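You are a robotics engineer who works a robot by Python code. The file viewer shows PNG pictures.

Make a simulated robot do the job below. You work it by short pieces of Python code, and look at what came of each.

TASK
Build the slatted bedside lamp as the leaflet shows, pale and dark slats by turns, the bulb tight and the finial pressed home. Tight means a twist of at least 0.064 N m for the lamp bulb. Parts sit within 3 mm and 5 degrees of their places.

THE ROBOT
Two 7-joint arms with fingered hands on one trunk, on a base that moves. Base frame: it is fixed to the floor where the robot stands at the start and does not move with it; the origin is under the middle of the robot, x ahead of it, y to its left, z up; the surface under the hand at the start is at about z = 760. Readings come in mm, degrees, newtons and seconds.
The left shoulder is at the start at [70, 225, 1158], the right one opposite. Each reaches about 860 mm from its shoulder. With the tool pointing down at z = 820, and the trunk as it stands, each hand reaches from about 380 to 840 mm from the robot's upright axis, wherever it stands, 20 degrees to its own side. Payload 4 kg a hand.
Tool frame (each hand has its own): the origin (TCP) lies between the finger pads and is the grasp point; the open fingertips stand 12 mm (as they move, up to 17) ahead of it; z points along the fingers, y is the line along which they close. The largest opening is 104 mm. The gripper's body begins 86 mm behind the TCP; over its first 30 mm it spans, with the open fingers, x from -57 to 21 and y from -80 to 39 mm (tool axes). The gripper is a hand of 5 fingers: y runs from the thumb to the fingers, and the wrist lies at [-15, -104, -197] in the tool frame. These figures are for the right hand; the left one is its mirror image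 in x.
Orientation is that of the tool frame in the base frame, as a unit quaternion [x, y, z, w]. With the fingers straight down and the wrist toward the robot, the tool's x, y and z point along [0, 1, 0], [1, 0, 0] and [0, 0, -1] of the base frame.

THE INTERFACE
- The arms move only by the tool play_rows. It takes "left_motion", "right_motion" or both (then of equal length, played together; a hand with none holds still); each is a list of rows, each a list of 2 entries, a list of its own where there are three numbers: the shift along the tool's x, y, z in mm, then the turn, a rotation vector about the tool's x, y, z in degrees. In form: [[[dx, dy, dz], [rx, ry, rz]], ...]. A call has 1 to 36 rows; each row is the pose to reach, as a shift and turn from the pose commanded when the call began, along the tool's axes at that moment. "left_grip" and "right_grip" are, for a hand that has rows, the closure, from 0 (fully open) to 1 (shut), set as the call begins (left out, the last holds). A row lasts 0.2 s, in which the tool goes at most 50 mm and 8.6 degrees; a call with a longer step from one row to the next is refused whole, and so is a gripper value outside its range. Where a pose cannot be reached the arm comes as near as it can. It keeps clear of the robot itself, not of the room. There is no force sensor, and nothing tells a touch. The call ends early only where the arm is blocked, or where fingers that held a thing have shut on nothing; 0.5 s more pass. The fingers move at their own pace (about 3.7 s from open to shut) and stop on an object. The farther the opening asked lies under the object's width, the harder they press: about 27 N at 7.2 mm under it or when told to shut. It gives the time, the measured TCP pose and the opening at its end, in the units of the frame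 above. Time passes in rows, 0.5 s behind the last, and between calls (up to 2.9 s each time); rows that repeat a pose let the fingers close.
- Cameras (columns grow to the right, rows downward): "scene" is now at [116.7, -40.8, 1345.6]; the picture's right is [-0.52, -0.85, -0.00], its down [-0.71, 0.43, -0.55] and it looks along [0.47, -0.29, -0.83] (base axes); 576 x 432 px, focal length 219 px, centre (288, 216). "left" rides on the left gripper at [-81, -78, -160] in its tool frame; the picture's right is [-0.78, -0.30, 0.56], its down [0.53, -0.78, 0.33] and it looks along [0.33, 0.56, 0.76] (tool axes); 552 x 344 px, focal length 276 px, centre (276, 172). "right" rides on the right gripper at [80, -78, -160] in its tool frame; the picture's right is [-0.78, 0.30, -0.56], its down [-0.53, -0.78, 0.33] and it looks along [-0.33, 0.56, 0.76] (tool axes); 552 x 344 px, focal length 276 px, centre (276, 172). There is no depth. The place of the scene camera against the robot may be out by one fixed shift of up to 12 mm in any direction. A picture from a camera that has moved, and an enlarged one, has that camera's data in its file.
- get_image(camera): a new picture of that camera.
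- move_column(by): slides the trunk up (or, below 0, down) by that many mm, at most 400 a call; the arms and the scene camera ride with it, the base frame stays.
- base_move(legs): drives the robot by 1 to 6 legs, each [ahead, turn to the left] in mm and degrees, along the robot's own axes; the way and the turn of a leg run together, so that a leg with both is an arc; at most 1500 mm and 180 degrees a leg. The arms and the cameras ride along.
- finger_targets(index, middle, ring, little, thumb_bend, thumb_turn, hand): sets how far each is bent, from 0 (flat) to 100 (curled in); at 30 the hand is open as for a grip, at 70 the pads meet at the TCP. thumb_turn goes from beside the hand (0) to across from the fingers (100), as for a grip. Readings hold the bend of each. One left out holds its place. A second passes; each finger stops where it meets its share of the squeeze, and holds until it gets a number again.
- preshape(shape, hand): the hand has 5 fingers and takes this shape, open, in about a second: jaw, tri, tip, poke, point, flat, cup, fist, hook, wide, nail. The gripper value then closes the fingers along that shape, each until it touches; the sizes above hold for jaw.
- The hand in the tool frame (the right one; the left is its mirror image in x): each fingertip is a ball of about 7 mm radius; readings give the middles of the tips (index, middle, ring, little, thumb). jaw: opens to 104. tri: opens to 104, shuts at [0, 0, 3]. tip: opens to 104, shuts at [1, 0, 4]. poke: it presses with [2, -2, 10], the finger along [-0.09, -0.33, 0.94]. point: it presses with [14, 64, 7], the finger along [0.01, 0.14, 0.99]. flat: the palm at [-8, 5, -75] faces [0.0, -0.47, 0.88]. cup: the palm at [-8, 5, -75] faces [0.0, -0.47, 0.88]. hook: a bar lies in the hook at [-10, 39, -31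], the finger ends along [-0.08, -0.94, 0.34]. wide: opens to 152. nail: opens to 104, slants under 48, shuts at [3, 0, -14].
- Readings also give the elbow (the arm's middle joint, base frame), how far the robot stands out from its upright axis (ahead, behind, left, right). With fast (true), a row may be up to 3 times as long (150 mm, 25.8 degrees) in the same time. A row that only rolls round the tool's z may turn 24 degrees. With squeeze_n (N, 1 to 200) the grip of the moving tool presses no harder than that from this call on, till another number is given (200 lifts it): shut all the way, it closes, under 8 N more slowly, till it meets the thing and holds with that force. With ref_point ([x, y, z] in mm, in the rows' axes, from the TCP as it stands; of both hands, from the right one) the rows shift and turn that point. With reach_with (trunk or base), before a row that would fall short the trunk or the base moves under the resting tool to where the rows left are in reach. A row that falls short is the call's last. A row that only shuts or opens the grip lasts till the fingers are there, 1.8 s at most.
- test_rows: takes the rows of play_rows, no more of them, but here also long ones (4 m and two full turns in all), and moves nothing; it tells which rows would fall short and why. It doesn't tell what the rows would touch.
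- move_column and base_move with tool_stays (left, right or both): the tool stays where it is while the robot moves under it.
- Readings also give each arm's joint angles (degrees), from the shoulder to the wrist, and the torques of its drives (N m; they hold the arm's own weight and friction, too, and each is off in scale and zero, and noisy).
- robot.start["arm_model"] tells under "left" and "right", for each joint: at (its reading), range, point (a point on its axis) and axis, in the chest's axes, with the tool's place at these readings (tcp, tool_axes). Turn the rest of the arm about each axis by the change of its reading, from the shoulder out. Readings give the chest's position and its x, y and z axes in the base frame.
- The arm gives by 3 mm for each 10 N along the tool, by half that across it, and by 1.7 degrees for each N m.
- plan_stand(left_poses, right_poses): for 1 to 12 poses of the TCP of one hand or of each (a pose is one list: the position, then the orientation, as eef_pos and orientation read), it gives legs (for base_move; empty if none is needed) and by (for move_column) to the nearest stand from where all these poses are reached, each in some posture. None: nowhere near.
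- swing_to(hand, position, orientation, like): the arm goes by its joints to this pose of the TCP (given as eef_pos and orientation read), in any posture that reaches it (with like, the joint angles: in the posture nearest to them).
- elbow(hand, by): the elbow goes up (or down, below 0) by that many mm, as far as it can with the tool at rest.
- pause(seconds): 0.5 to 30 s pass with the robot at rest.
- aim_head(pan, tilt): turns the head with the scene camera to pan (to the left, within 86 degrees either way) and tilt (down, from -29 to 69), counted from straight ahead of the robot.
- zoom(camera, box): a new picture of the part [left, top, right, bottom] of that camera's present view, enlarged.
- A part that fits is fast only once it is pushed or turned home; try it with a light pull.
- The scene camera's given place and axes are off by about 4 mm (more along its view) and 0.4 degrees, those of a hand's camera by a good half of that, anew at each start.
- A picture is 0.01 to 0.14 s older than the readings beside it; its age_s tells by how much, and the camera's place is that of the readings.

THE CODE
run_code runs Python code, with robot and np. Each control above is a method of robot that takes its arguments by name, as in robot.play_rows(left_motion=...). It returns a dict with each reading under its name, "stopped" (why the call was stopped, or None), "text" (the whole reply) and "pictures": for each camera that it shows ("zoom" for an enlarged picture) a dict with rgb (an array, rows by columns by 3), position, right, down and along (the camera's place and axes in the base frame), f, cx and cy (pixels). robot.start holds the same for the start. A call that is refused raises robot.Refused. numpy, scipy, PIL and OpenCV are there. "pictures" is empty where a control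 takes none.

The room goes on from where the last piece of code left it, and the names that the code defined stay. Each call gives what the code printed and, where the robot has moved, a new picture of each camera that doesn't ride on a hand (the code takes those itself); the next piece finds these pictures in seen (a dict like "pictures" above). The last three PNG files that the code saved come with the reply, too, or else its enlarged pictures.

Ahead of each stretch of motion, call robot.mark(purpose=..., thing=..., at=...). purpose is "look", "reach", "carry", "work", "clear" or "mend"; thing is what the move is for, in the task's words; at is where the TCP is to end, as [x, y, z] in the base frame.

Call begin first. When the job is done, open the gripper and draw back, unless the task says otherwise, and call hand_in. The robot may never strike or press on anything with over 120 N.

Request:
begin()

```text
The code runs in /workdir/runs/start0.
t: 0.0
left_eef_pos: [580.5, -2.4, 1069.9]
left_orientation: [0.707, 0.707, 0.0, 0.0]
left_grip_width: 103.8
left_shape: jaw
left_bend: [30.0, 30.0, 30.0, 30.0, 30.0, 97.0]
left_fingertips: [[-5.7, 58.1, 1.9], [10.3, 58.7, 3.6], [27.3, 59.5, -0.4], [43.0, 56.9, -19.0], [0.7, -59.2, 1.7]]
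left_joint angles: [82.1, 11.9, -60.2, 92.9, 45.3, -105.1, 62.7]
left_joint torques: [16.45, 0.82, 3.4, 3.23, -0.95, 0.79, 0.02]
left_elbow: [395.1, 274.7, 1121.0]
right_eef_pos: [307.3, -440.2, 1012.3]
right_orientation: [0.708, 0.707, 0.0, 0.001]
right_grip_width: 103.5
right_shape: jaw
right_bend: [30.0, 30.0, 30.0, 30.0, 30.0, 97.0]
right_fingertips: [[6.5, 57.7, 2.7], [-10.6, 58.5, 3.7], [-27.7, 58.7, -0.2], [-42.5, 56.5, -18.0], [1.1, -59.0, 2.0]]
right_joint angles: [-30.5, 52.9, 68.8, 137.4, 78.8, -97.8, 12.0]
right_joint torques: [1.36, 10.2, 4.4, 0.55, -0.15, 0.88, 0.02]
right_elbow: [-17.6, -498.8, 993.5]
trunk travel left (down, up): [-653.0, 287.0]
robot x, y, heading: [1.1, -2.4, -0.2]
stands out: [656.0, 270.0, 347.0, 570.0]
chest position: [-1.3, -0.4, 1157.9]
chest axes: [[1.0, 0.0, -0.0001], [0.0, 1.0, 0.0002], [0.0001, -0.0002, 1.0]]
head pan, tilt: [-31.4, 56.4]
at 0 s; pictures: scene
```

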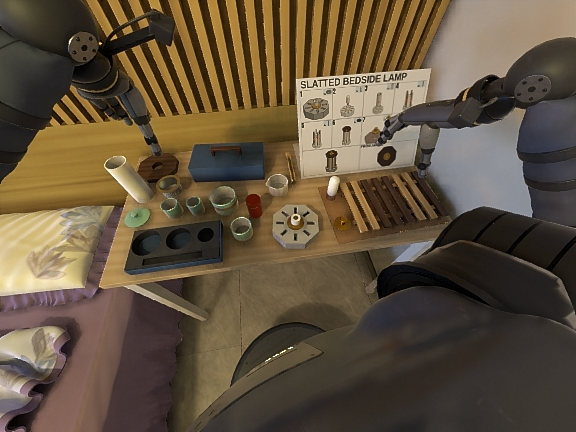

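```python
from PIL import Image
import cv2, os
def save(p,name):
    Image.fromarray(p['rgb']).save(name)
print(robot.start.keys())
print(robot.start['arm_model'])
p=robot.start['pictures']['scene']
print({k:v for k,v in p.items() if k!='rgb'})
r=robot.zoom(camera='scene',box=[290,60,440,180]); save(r['pictures']['zoom'],'z1.png')
print(r['text'], r['pictures']['zoom']['rgb'].shape)
r=robot.zoom(camera='scene',box=[260,150,460,260]); save(r['pictures']['zoom'],'z2.png')
r=robot.zoom(camera='scene',box=[95,130,305,290]); save(r['pictures']['zoom'],'z3.png')
```

```text
dict_keys(['stopped', 'text', 't', 'left_eef_pos', 'left_orientation', 'left_grip_width', 'left_shape', 'left_bend', 'left_fingertips', 'left_joint angles', 'left_joint torques', 'left_elbow', 'right_eef_pos', 'right_orientation', 'right_grip_width', 'right_shape', 'right_bend', 'right_fingertips', 'right_joint angles', 'right_joint torques', 'right_elbow', 'trunk travel left (down, up)', 'robot x, y, heading', 'stands out', 'chest position', 'chest axes', 'head pan, tilt', 'pictures', 'arm_model'])
{'left': {'at': [82.06, 11.93, -60.15, 92.86, 45.31, -105.09, 62.68], 'range': [[-66.0, 170.0], [-23.0, 147.0], [-147.0, 147.0], [2.0, 144.0], [-164.0, 164.0], [-115.0, 115.0], [-172.0, 172.0]], 'point': [[69.8, 155.2, 0.1], [69.8, 225.2, 0.0], [165.8, 245.6, -13.3], [394.6, 276.4, -35.1], [433.7, 194.6, 9.7], [475.4, 13.8, 109.7], [508.5, 13.8, 65.8]], 'axis': [[0.0, -1.0, 0.0002], [0.1379, 0.0002, 0.9904], [-0.9691, -0.2066, 0.135], [-0.0178, -0.4871, -0.8732], [-0.1975, 0.8578, -0.4745], [-0.7093, -0.4592, -0.5349], [-0.602, -0.0003, 0.7985]], 'slides': [False, False, False, False, False, False, False], 'tcp': [579.9, -1.2, -87.5], 'tool_axes': [[-0.0004, 1.0, 0.0001], [1.0, 0.0004, 0.0002], [0.0002, 0.0001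, -1.0]]}, 'right': {'at': [-30.49, 52.91, 68.8, 137.39, 78.81, -97.85, 12.03], 'range': [[-66.0, 170.0], [-23.0, 147.0], [-147.0, 147.0], [2.0, 144.0], [-164.0, 164.0], [-115.0, 115.0], [-172.0, 172.0]], 'point': [[69.8, -154.8, 0.1], [69.8, -224.8, 0.1], [39.5, -303.8, -51.3], [-17.3, -499.3, -162.2], [57.3, -497.9, -93.8], [203.0, -454.4, 52.1], [236.1, -454.3, 8.1]], 'axis': [[0.0, -1.0, 0.0002], [-0.8618, 0.0001, 0.5073], [-0.3059, -0.7978, -0.5196], [-0.6571, -0.218, 0.7216], [0.6915, 0.2065, 0.6922], [0.1667, -0.978, 0.1253], [0.6019, 0.0003, -0.7986]], 'slides': [False, False, False, False, False, False, False], 'tcp': [307.5, -439.3, -145.2], 'tool_axes': [[-0.0002, 1.0, 0.0002], [1.0, 0.0002, 0.0], [0.0, 0.0002, -1.0]]}}
{'position': array([ 116.7,  -40.8, 1345.6]), 'right': array([-5.206e-01, -8.538e-01, -1.000e-04]), 'down': array([-0.7115,  0.4338, -0.5528]), 'along': array([ 0.472 , -0.2877, -0.8333]), 'f': 218.9, 'cx': 288.0, 'cy': 216.0, 'age_s': 0.036}
3.60 times; it has an f, cx and cy of its own (432, 576, 3)
at 0 s; pictures: z1.png, z2.png, z3.png
```

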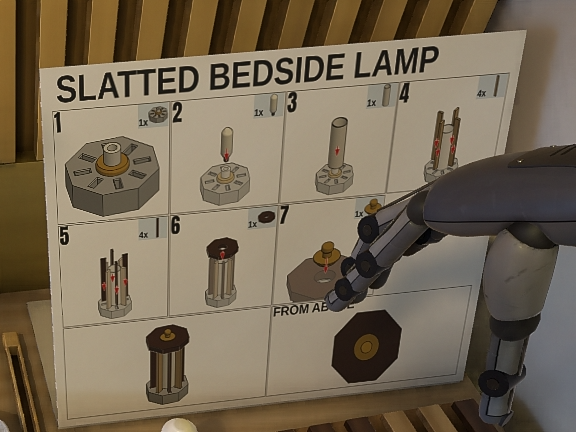

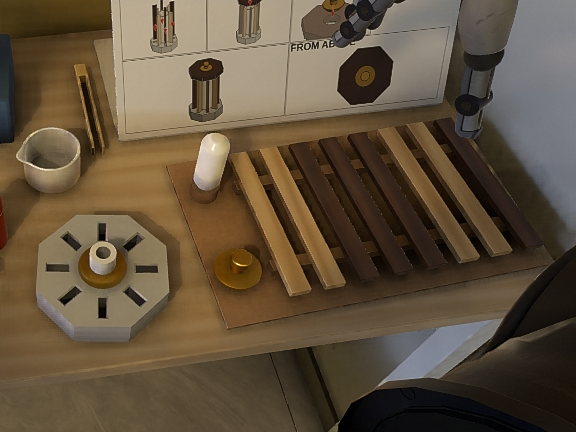

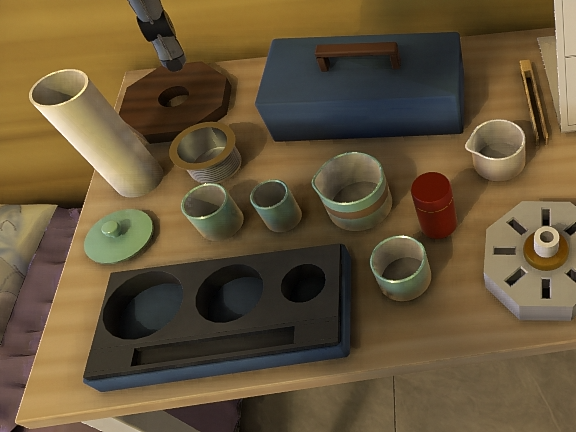

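```python
def Z(box,name,cam='scene',up=1):
    r=robot.zoom(camera=cam,box=list(map(int,box))); p=r['pictures']['zoom']
    im=Image.fromarray(p['rgb'])
    if up!=1: im=im.resize((int(im.width*up),int(im.height*up)),Image.BICUBIC)
    im.save(name); return p
Z([298,80,364,130],'z1.png',up=1.8)
Z([360,76,426,126],'z2.png',up=1.8)
Z([300,115,380,175],'z3.png',up=1.8)
```

```text
at 0 s; pictures: z1.png, z2.png, z3.png
```

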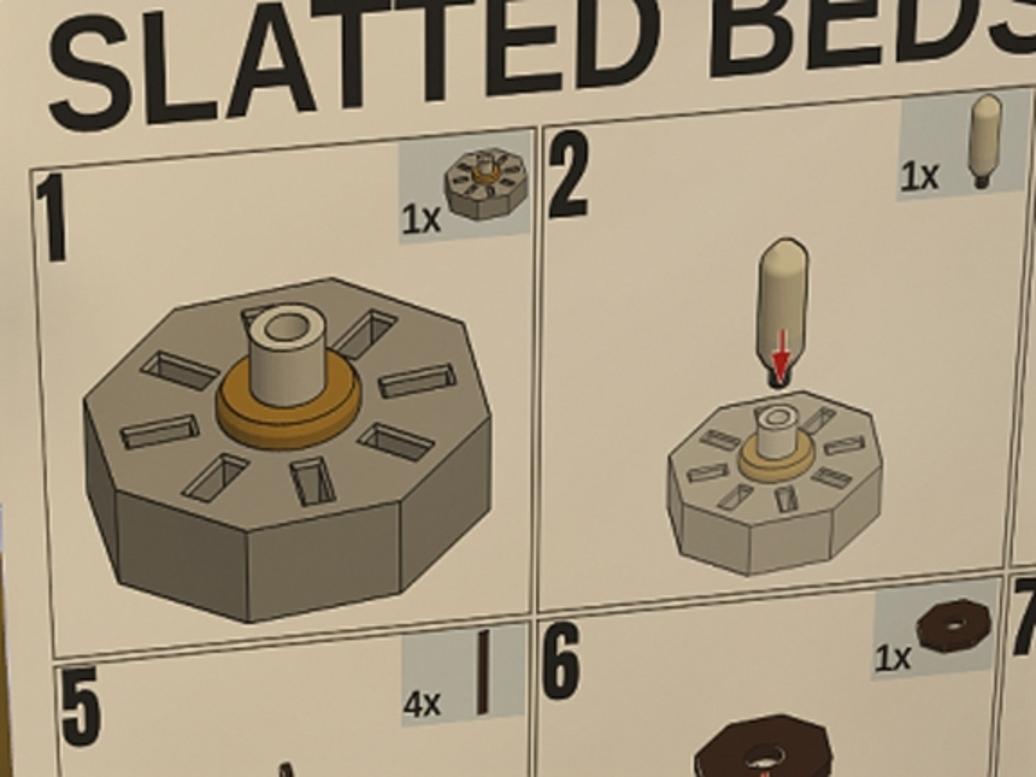

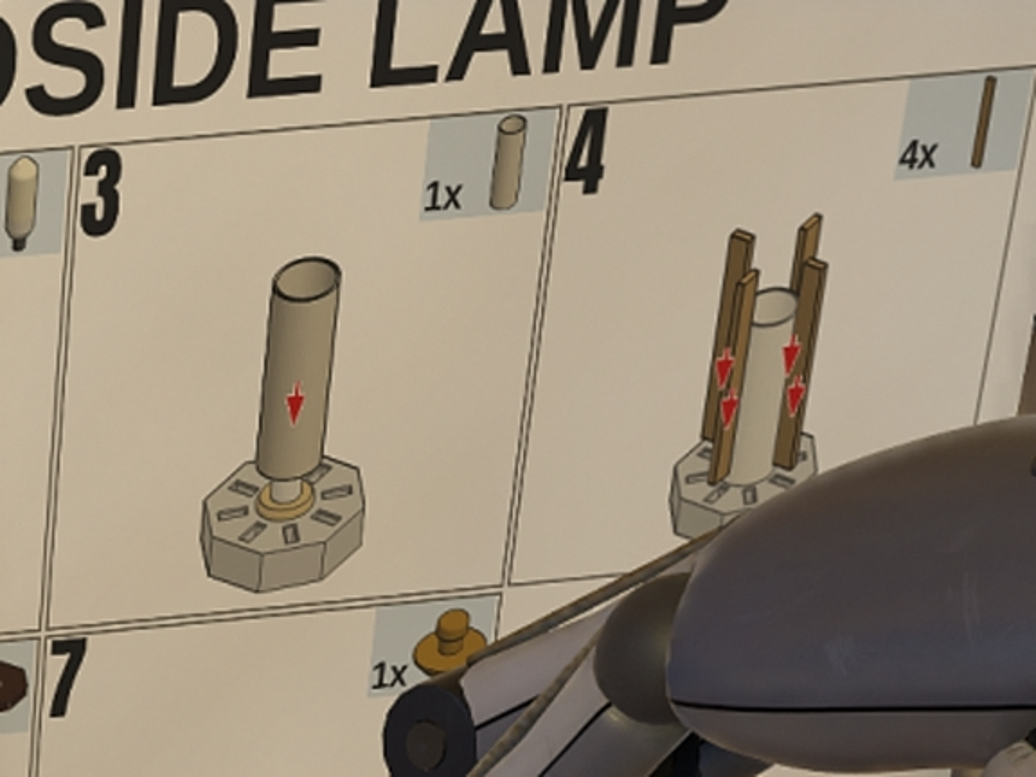

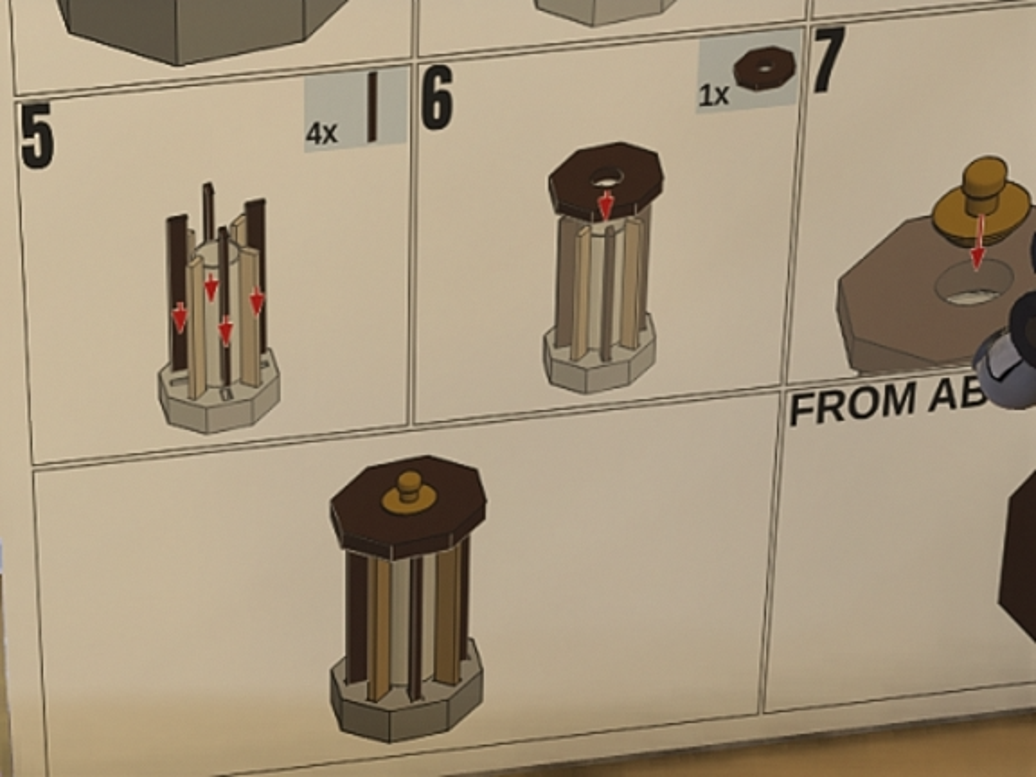

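```python
def G(cam,name,up=2):
    r=robot.get_image(camera=cam); p=r['pictures'][cam]
    im=Image.fromarray(p['rgb'])
    if up!=1: im=im.resize((int(im.width*up),int(im.height*up)),Image.BICUBIC)
    im.save(name); return p
pl0=G('left','l.png'); pr0=G('right','r.png'); ps0=G('scene','s.png')
for p in (pl0,pr0,ps0): print({k:v for k,v in p.items() if k!='rgb'})
```

```text
{'position': array([ 502.2,  -82.1, 1229.9]), 'right': array([-0.2963, -0.775 , -0.5583]), 'down': array([-0.776 ,  0.5361, -0.3324]), 'along': array([ 0.5569,  0.3347, -0.7601]), 'f': 276.5, 'cx': 276.0, 'cy': 172.0, 'age_s': 0.023}
{'position': array([ 229.7, -359.3, 1171.8]), 'right': array([ 0.2959, -0.7756,  0.5574]), 'down': array([-0.7759, -0.5356, -0.3333]), 'along': array([ 0.5571, -0.3339, -0.7604]), 'f': 276.5, 'cx': 276.0, 'cy': 172.0, 'age_s': 0.041}
{'position': array([ 116.7,  -40.8, 1345.6]), 'right': array([-5.206e-01, -8.538e-01, -1.000e-04]), 'down': array([-0.7115,  0.4338, -0.5528]), 'along': array([ 0.472 , -0.2877, -0.8333]), 'f': 218.9, 'cx': 288.0, 'cy': 216.0, 'age_s': 0.036}
at 0 s; pictures: l.png, r.png, s.png
```

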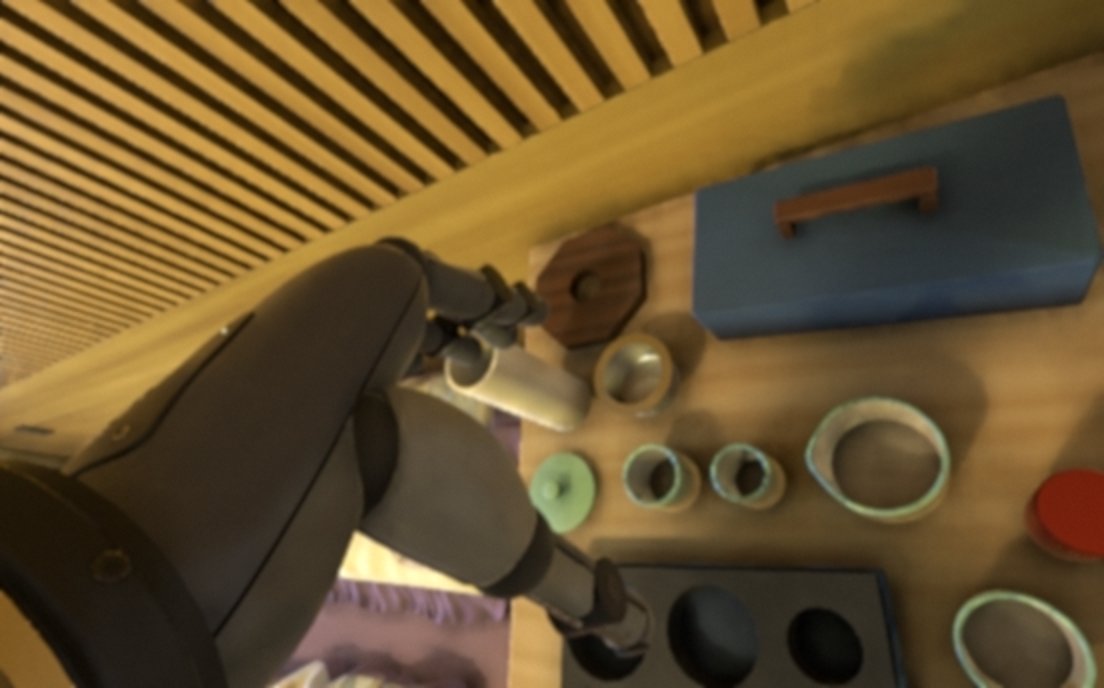

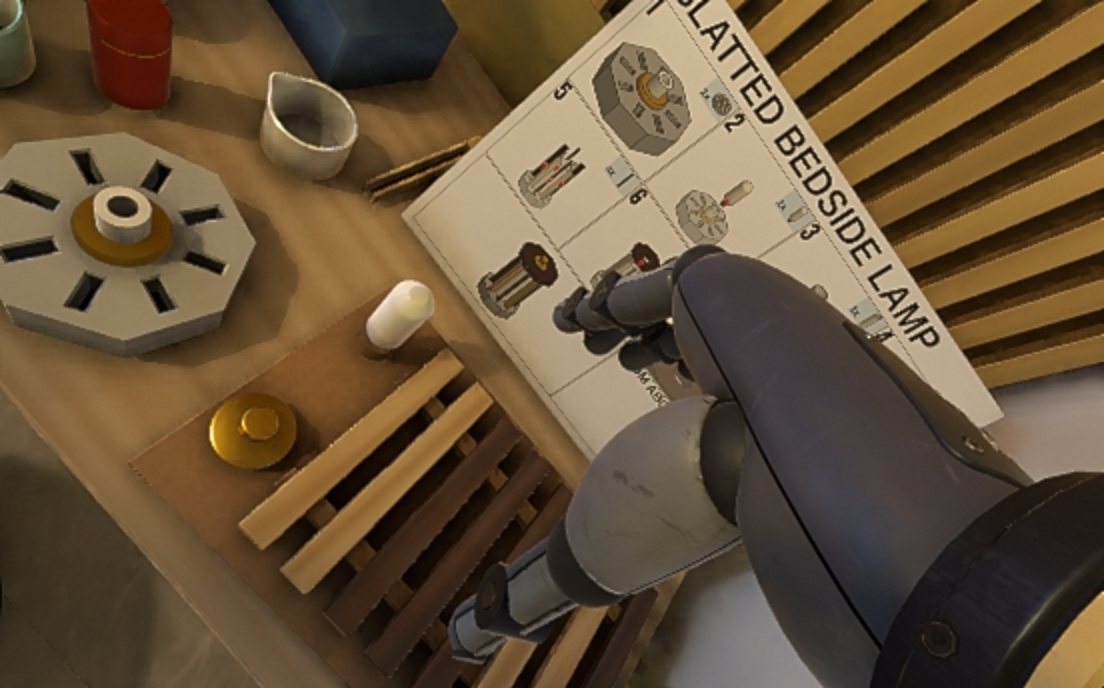

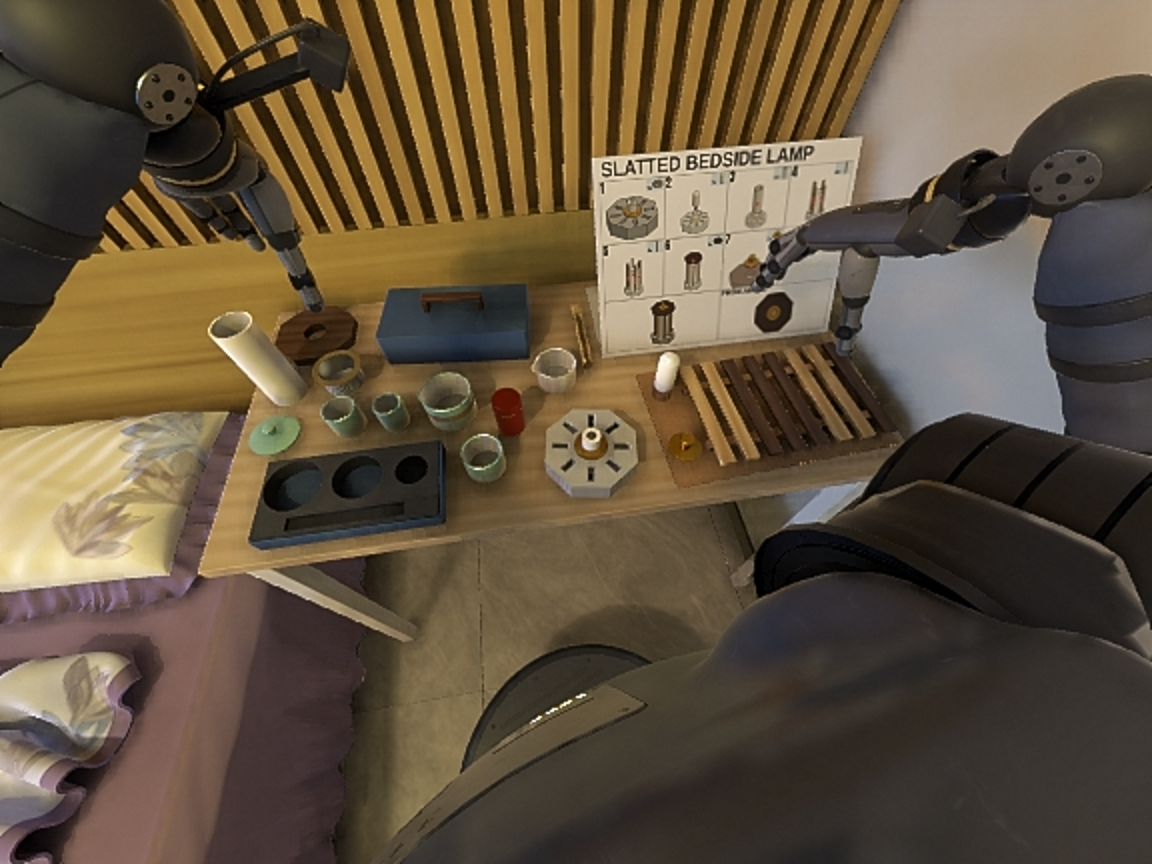

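```python
from scipy.spatial.transform import Rotation as Rot
from scipy.optimize import least_squares
np.set_printoptions(precision=2,suppress=True,linewidth=160)
def ray(p,u,v):
    d=p['along']+p['right']*(u-p['cx'])/p['f']+p['down']*(v-p['cy'])/p['f']
    return np.array(p['position'],float),d/np.linalg.norm(d)
def onz(p,u,v,z):
    o,d=ray(p,u,v); return o+d*(z-o[2])/d[2]
def proj(p,X):
    X=np.asarray(X,float); d=X-p['position']
    w=d@p['along']
    return np.stack([p['cx']+p['f']*(d@p['right'])/w,p['cy']+p['f']*(d@p['down'])/w],-1)
def tri(*obs):
    A=np.zeros((3,3));b=np.zeros(3);rs=[]
    for p,u,v in obs:
        o,d=ray(p,u,v);M=np.eye(3)-np.outer(d,d);A+=M;b+=M@o;rs.append((o,M))
    X=np.linalg.solve(A,b)
    return X,[round(float(np.linalg.norm(M@(X-o))),1) for o,M in rs]
def up(p,k=2):
    q=dict(p); q['rgb']=np.array(Image.fromarray(p['rgb']).resize((int(p['rgb'].shape[1]*k),int(p['rgb'].shape[0]*k)),Image.BICUBIC))
    q['f']=p['f']*k;q['cx']=p['cx']*k;q['cy']=p['cy']*k; return q
def Z(box,name=None,cam='scene',k=2):
    r=robot.zoom(camera=cam,box=list(map(int,box))); p=up(r['pictures']['zoom'],k)
    if name: save(p,name)
    return p
def G(cam,name=None,k=2):
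    r=robot.get_image(camera=cam); p=up(r['pictures'][cam],k)
    if name: save(p,name)
    return p
bs=Z([260,200,332,254],'z1.png')
br=Z([0,55,150,185],'z2.png',cam='right')
for p in (bs,br): print({k:v for k,v in p.items() if k!='rgb'},p['rgb'].shape)
```

```text
{'position': array([ 116.7,  -40.8, 1345.6]), 'right': array([-0.52, -0.85, -0.  ]), 'down': array([-0.71,  0.43, -0.55]), 'along': array([ 0.47, -0.29, -0.83]), 'f': 3501.8, 'cx': 448.0, 'cy': 256.0, 'age_s': 0.036} (864, 1152, 3)
{'position': array([ 229.7, -359.3, 1171.8]), 'right': array([ 0.3 , -0.78,  0.56]), 'down': array([-0.78, -0.54, -0.33]), 'along': array([ 0.56, -0.33, -0.76]), 'f': 1463.2, 'cx': 1460.6, 'cy': 619.2, 'age_s': 0.041} (688, 1104, 3)
at 0 s; pictures: z1.png, z2.png
```

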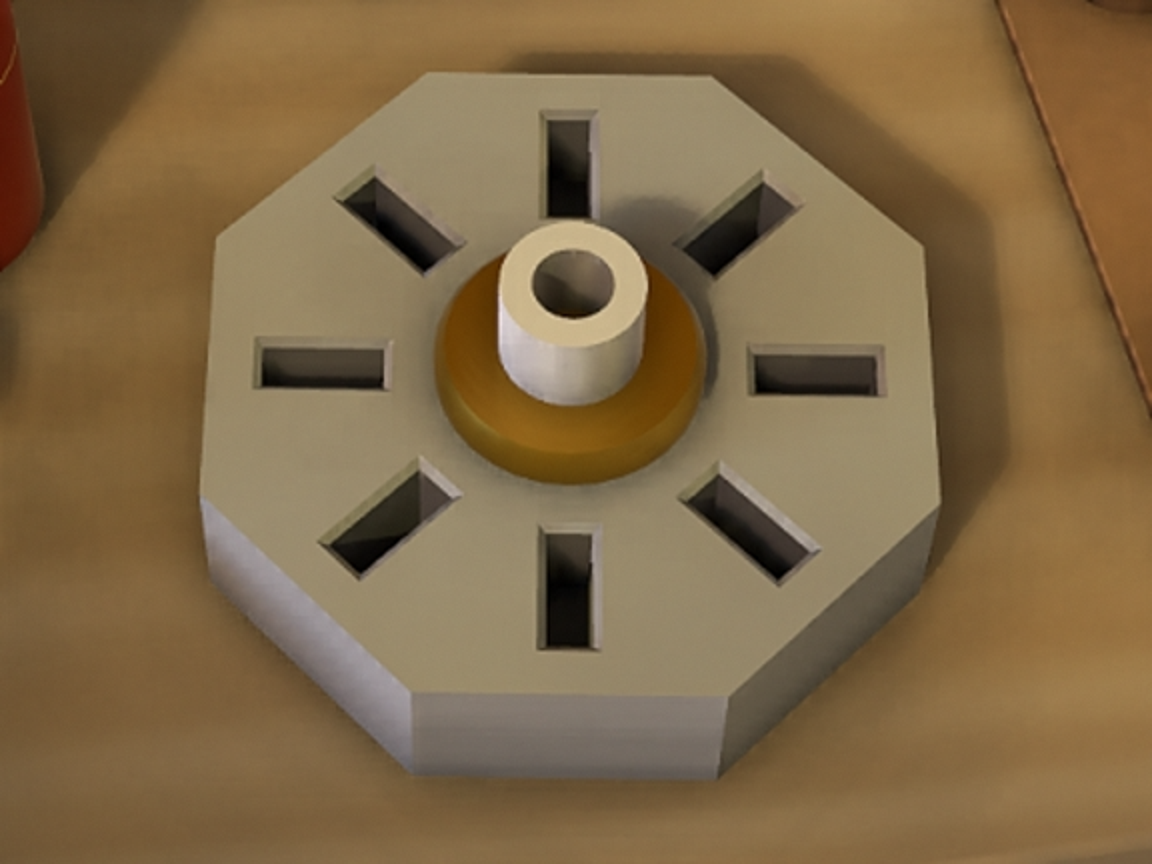

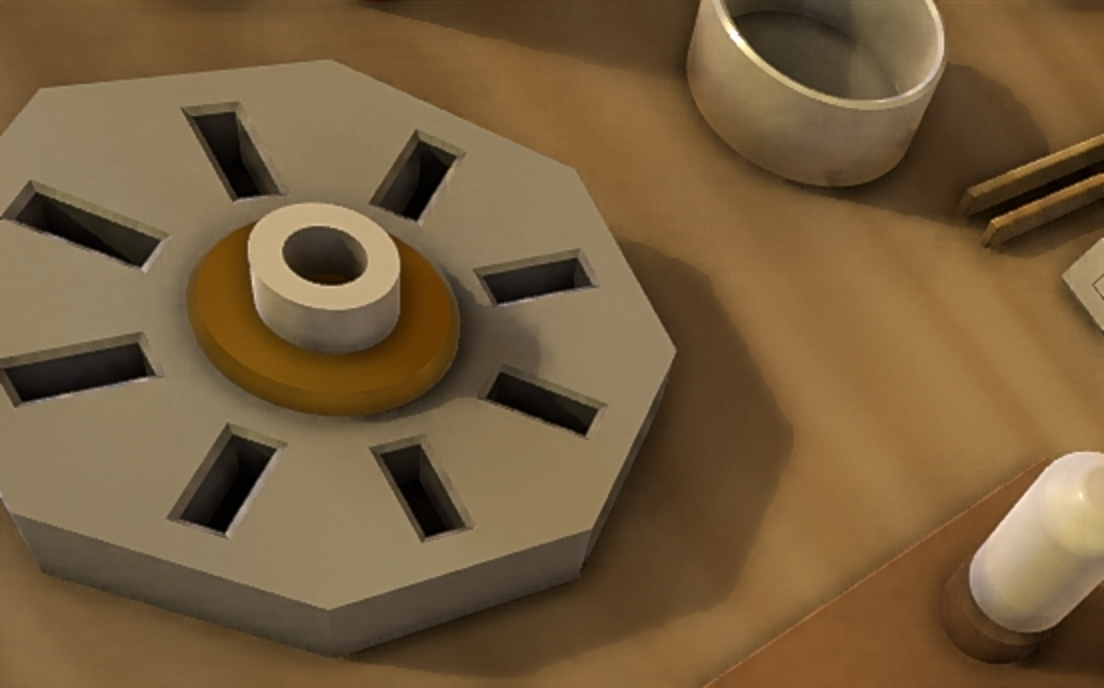

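```python
S=[(427,72),(711,75),(923,246),(941,502),(728,696),(412,692),(200,497),(217,238)]
Rr=[(331,60),(574,168),(676,350),(592,529),(330,609),(12,513),(40,89)]
for s in S: print('S',s,onz(bs,*s,790))
for s in Rr: print('R',s,onz(br,*s,790))
print(tri((bs,573,284),(br,325,255)))
```

```text
S (427, 72) [ 470.75 -251.76  790.  ]
S (711, 75) [ 440.97 -299.18  790.  ]
S (923, 246) [ 386.18 -311.17  790.  ]
S (941, 502) [ 338.85 -281.24  790.  ]
S (728, 696) [ 326.55 -226.33  790.  ]
S (412, 692) [ 356.13 -179.32  790.  ]
S (200, 497) [ 409.95 -166.66  790.  ]
S (217, 238) [ 457.91 -197.09  790.  ]
R (331, 60) [ 454.18 -190.7   790.  ]
R (574, 168) [ 466.39 -243.76  790.  ]
R (676, 350) [ 436.74 -290.23  790.  ]
R (592, 529) [ 382.77 -302.41  790.  ]
R (330, 609) [ 336.93 -272.86  790.  ]
R (12, 513) [ 324.69 -219.14  790.  ]
R (40, 89) [ 407.85 -161.03  790.  ]
(array([ 391.83, -234.94,  828.57]), [1.1, 1.1])
at 0 s; pictures: none, as the robot has not moved
```

```python
m={0:7,1:0,2:1,3:2,4:3,5:4,6:6}
for i,j in m.items(): print(tri((br,*Rr[i]),(bs,*S[j])))
print('bottom',tri((br,330,657),(bs,925,588)), tri((br,43,572),(bs,718,779)))
us=Z([318,168,366,240],'z1.png')
ur=Z([95,130,240,245],'z2.png',cam='right')
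ss=Z([332,160,460,245],'z3.png')
```

```text
(array([ 450.54, -194.35,  799.14]), [1.5, 1.5])
(array([ 461.19, -246.99,  801.73]), [1.8, 1.8])
(array([ 431.07, -292.5 ,  803.8 ]), [1.6, 1.6])
(array([ 378.27, -304.31,  803.97]), [1.0, 1.0])
(array([ 333.54, -275.71,  802.79]), [0.2, 0.2])
(array([ 322.36, -222.88,  800.38]), [0.3, 0.3])
(array([ 405.  , -164.86,  797.82]), [0.7, 0.7])
bottom (array([ 332.43, -275.57,  772.59]), [0.1, 0.1]) (array([ 322.25, -223.03,  767.56]), [0.1, 0.1])
at 0 s; pictures: z1.png, z2.png, z3.png
```

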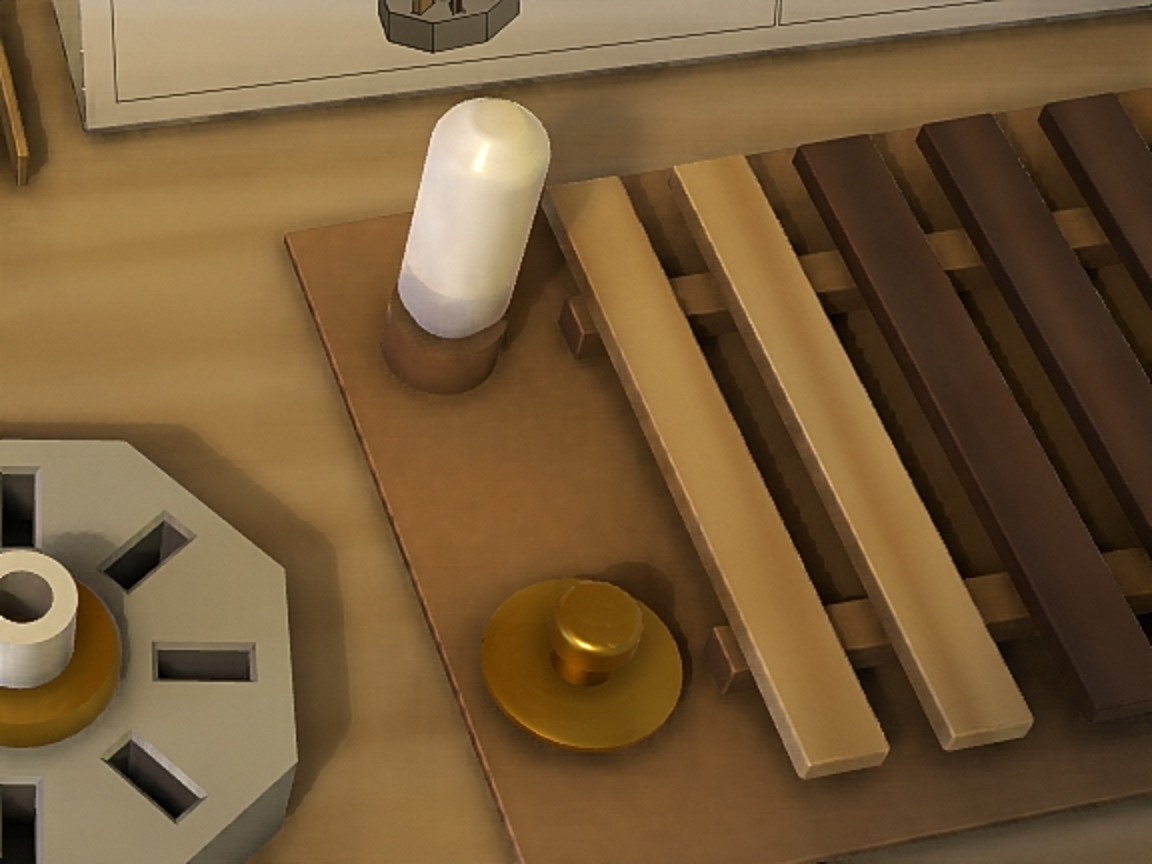

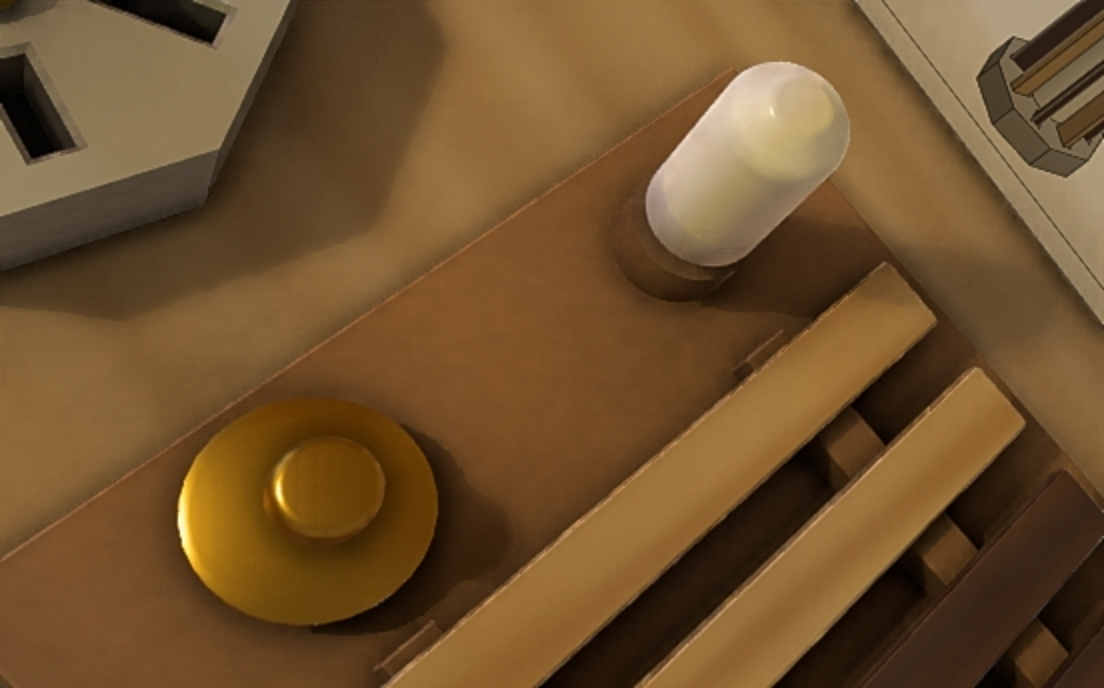

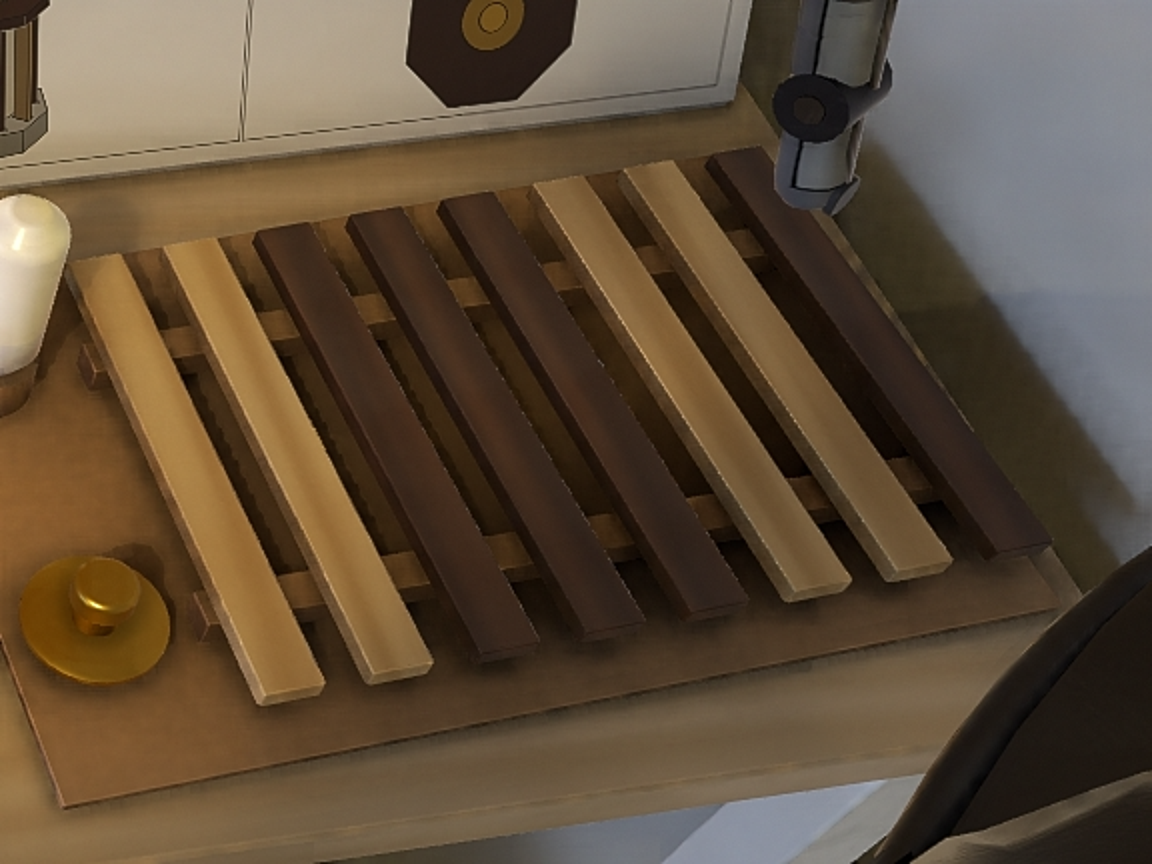

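```python
ts=Z([98,143,188,211],'z1.png')
tl=Z([210,100,350,225],'z2.png',cam='left')
cs=Z([132,146,186,187],'z3.png')
```

```text
at 0 s; pictures: z1.png, z2.png, z3.png
```

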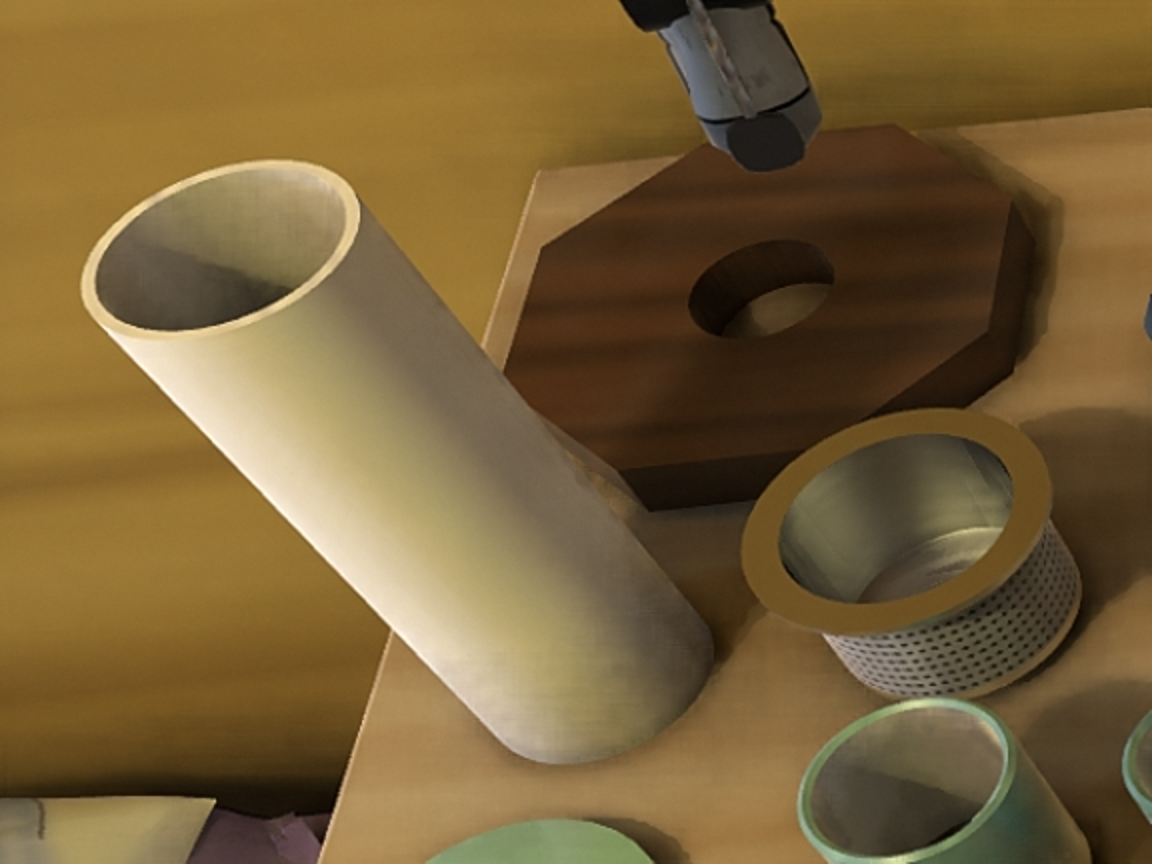

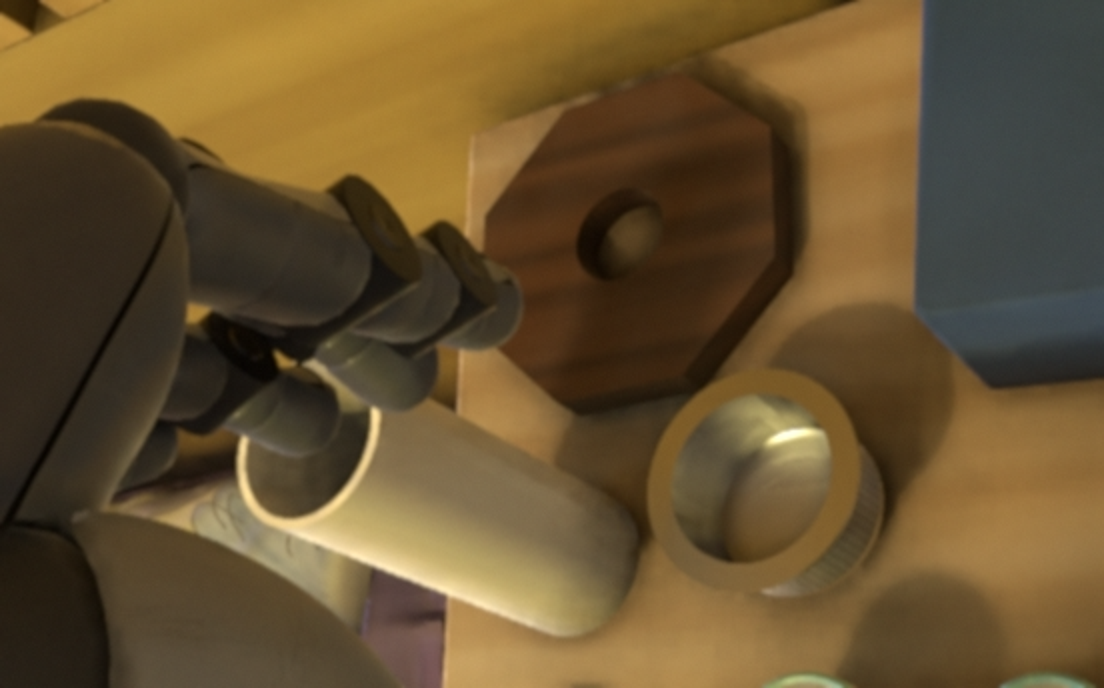

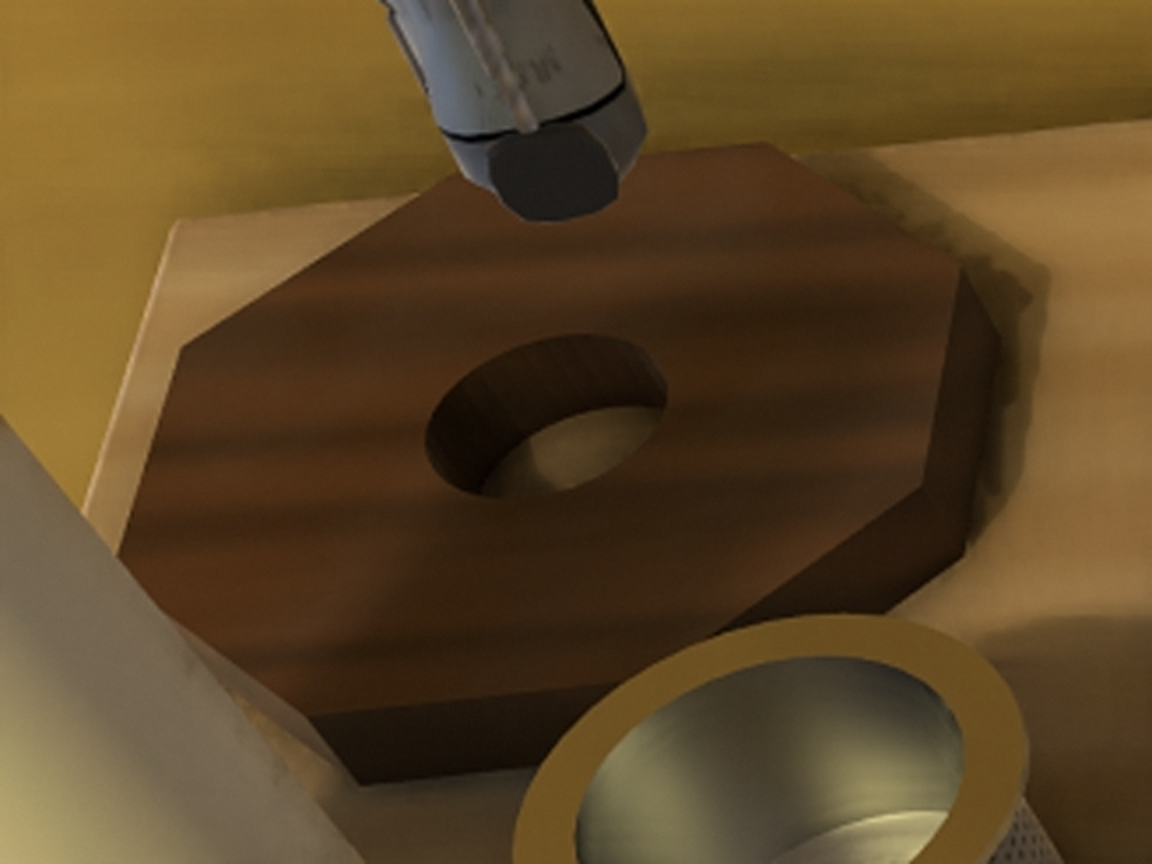

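```python
xs=Z([184,135,294,218],'z1.png')
xl=Z([330,35,552,175],'z2.png',cam='left')
xr=Z([110,0,290,112],'z3.png',cam='right')
```

```text
at 0 s; pictures: z1.png, z2.png, z3.png
```

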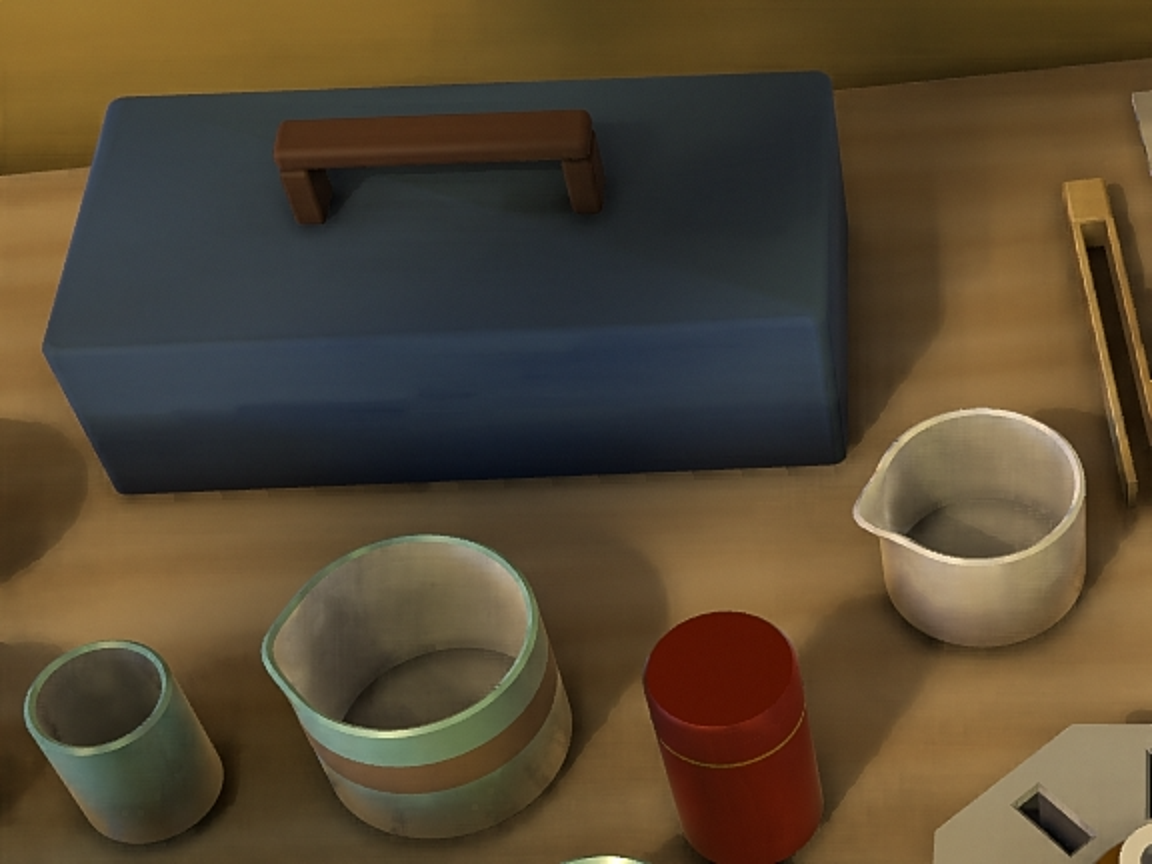

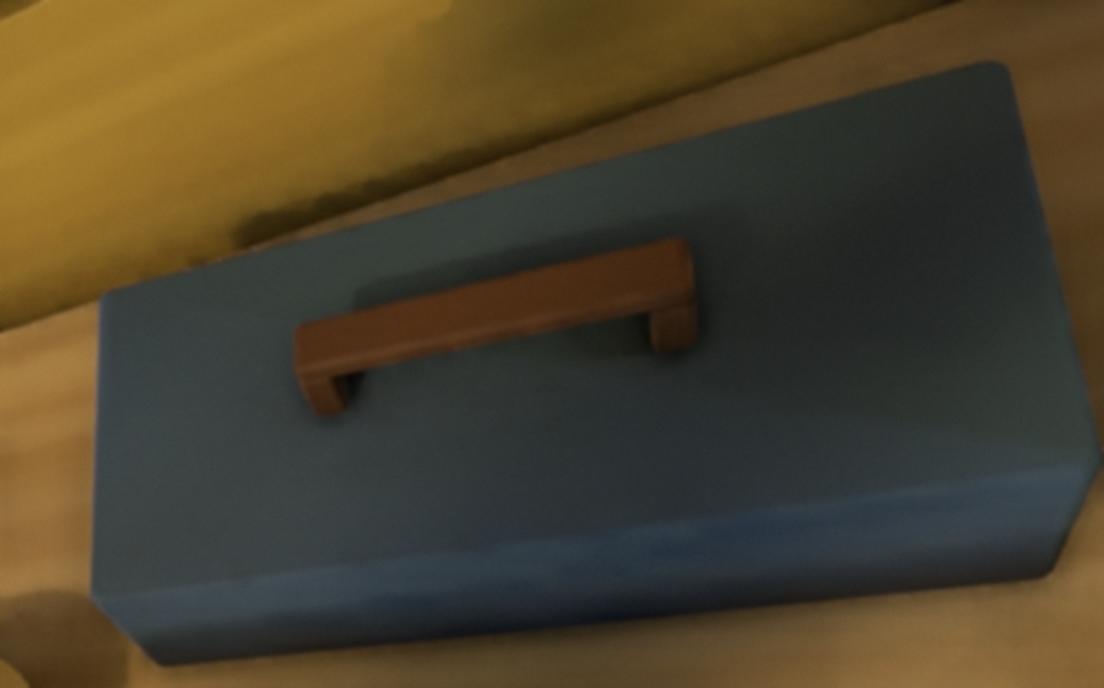

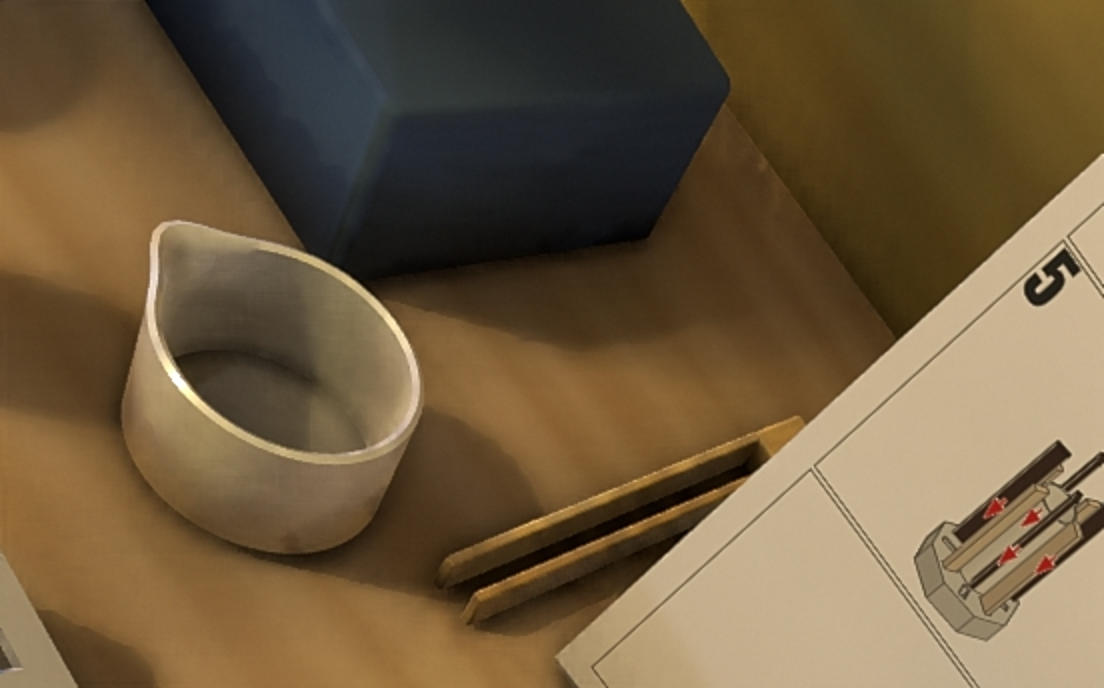

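```python
for p in (bs,us,ss,ts,cs,xs): p['cam']='scene'
for p in (br,ur,xr): p['cam']='right'
for p in (tl,xl): p['cam']='left'
def Z(box,name=None,cam='scene',k=2):
    r=robot.zoom(camera=cam,box=list(map(int,box))); p=up(r['pictures']['zoom'],k); p['cam']=cam
    if name: save(p,name)
    return p
def G(cam,name=None,k=2):
    r=robot.get_image(camera=cam); p=up(r['pictures'][cam],k); p['cam']=cam
    if name: save(p,name)
    return p
CAL={c:np.zeros(6) for c in ('scene','right','left')}
def C(p,cal=None):
    c=(cal or CAL)[p['cam']]
    A=np.stack([p['right'],p['down'],p['along']],1)
    U,_,Vt=np.linalg.svd(A);A=U@Vt
    q=dict(p);q['position']=p['position']+A@c[:3]
    B=A@Rot.from_rotvec(np.radians(c[3:6])).as_matrix()
    q['right'],q['down'],q['along']=B.T
    return q
ls=Z([290,60,440,180],'z1.png')
lr=Z([190,0,510,235],'z2.png',cam='right')
lr2=Z([55,190,345,344],'z3.png',cam='right')
```

```text
at 0 s; pictures: z1.png, z2.png, z3.png
```

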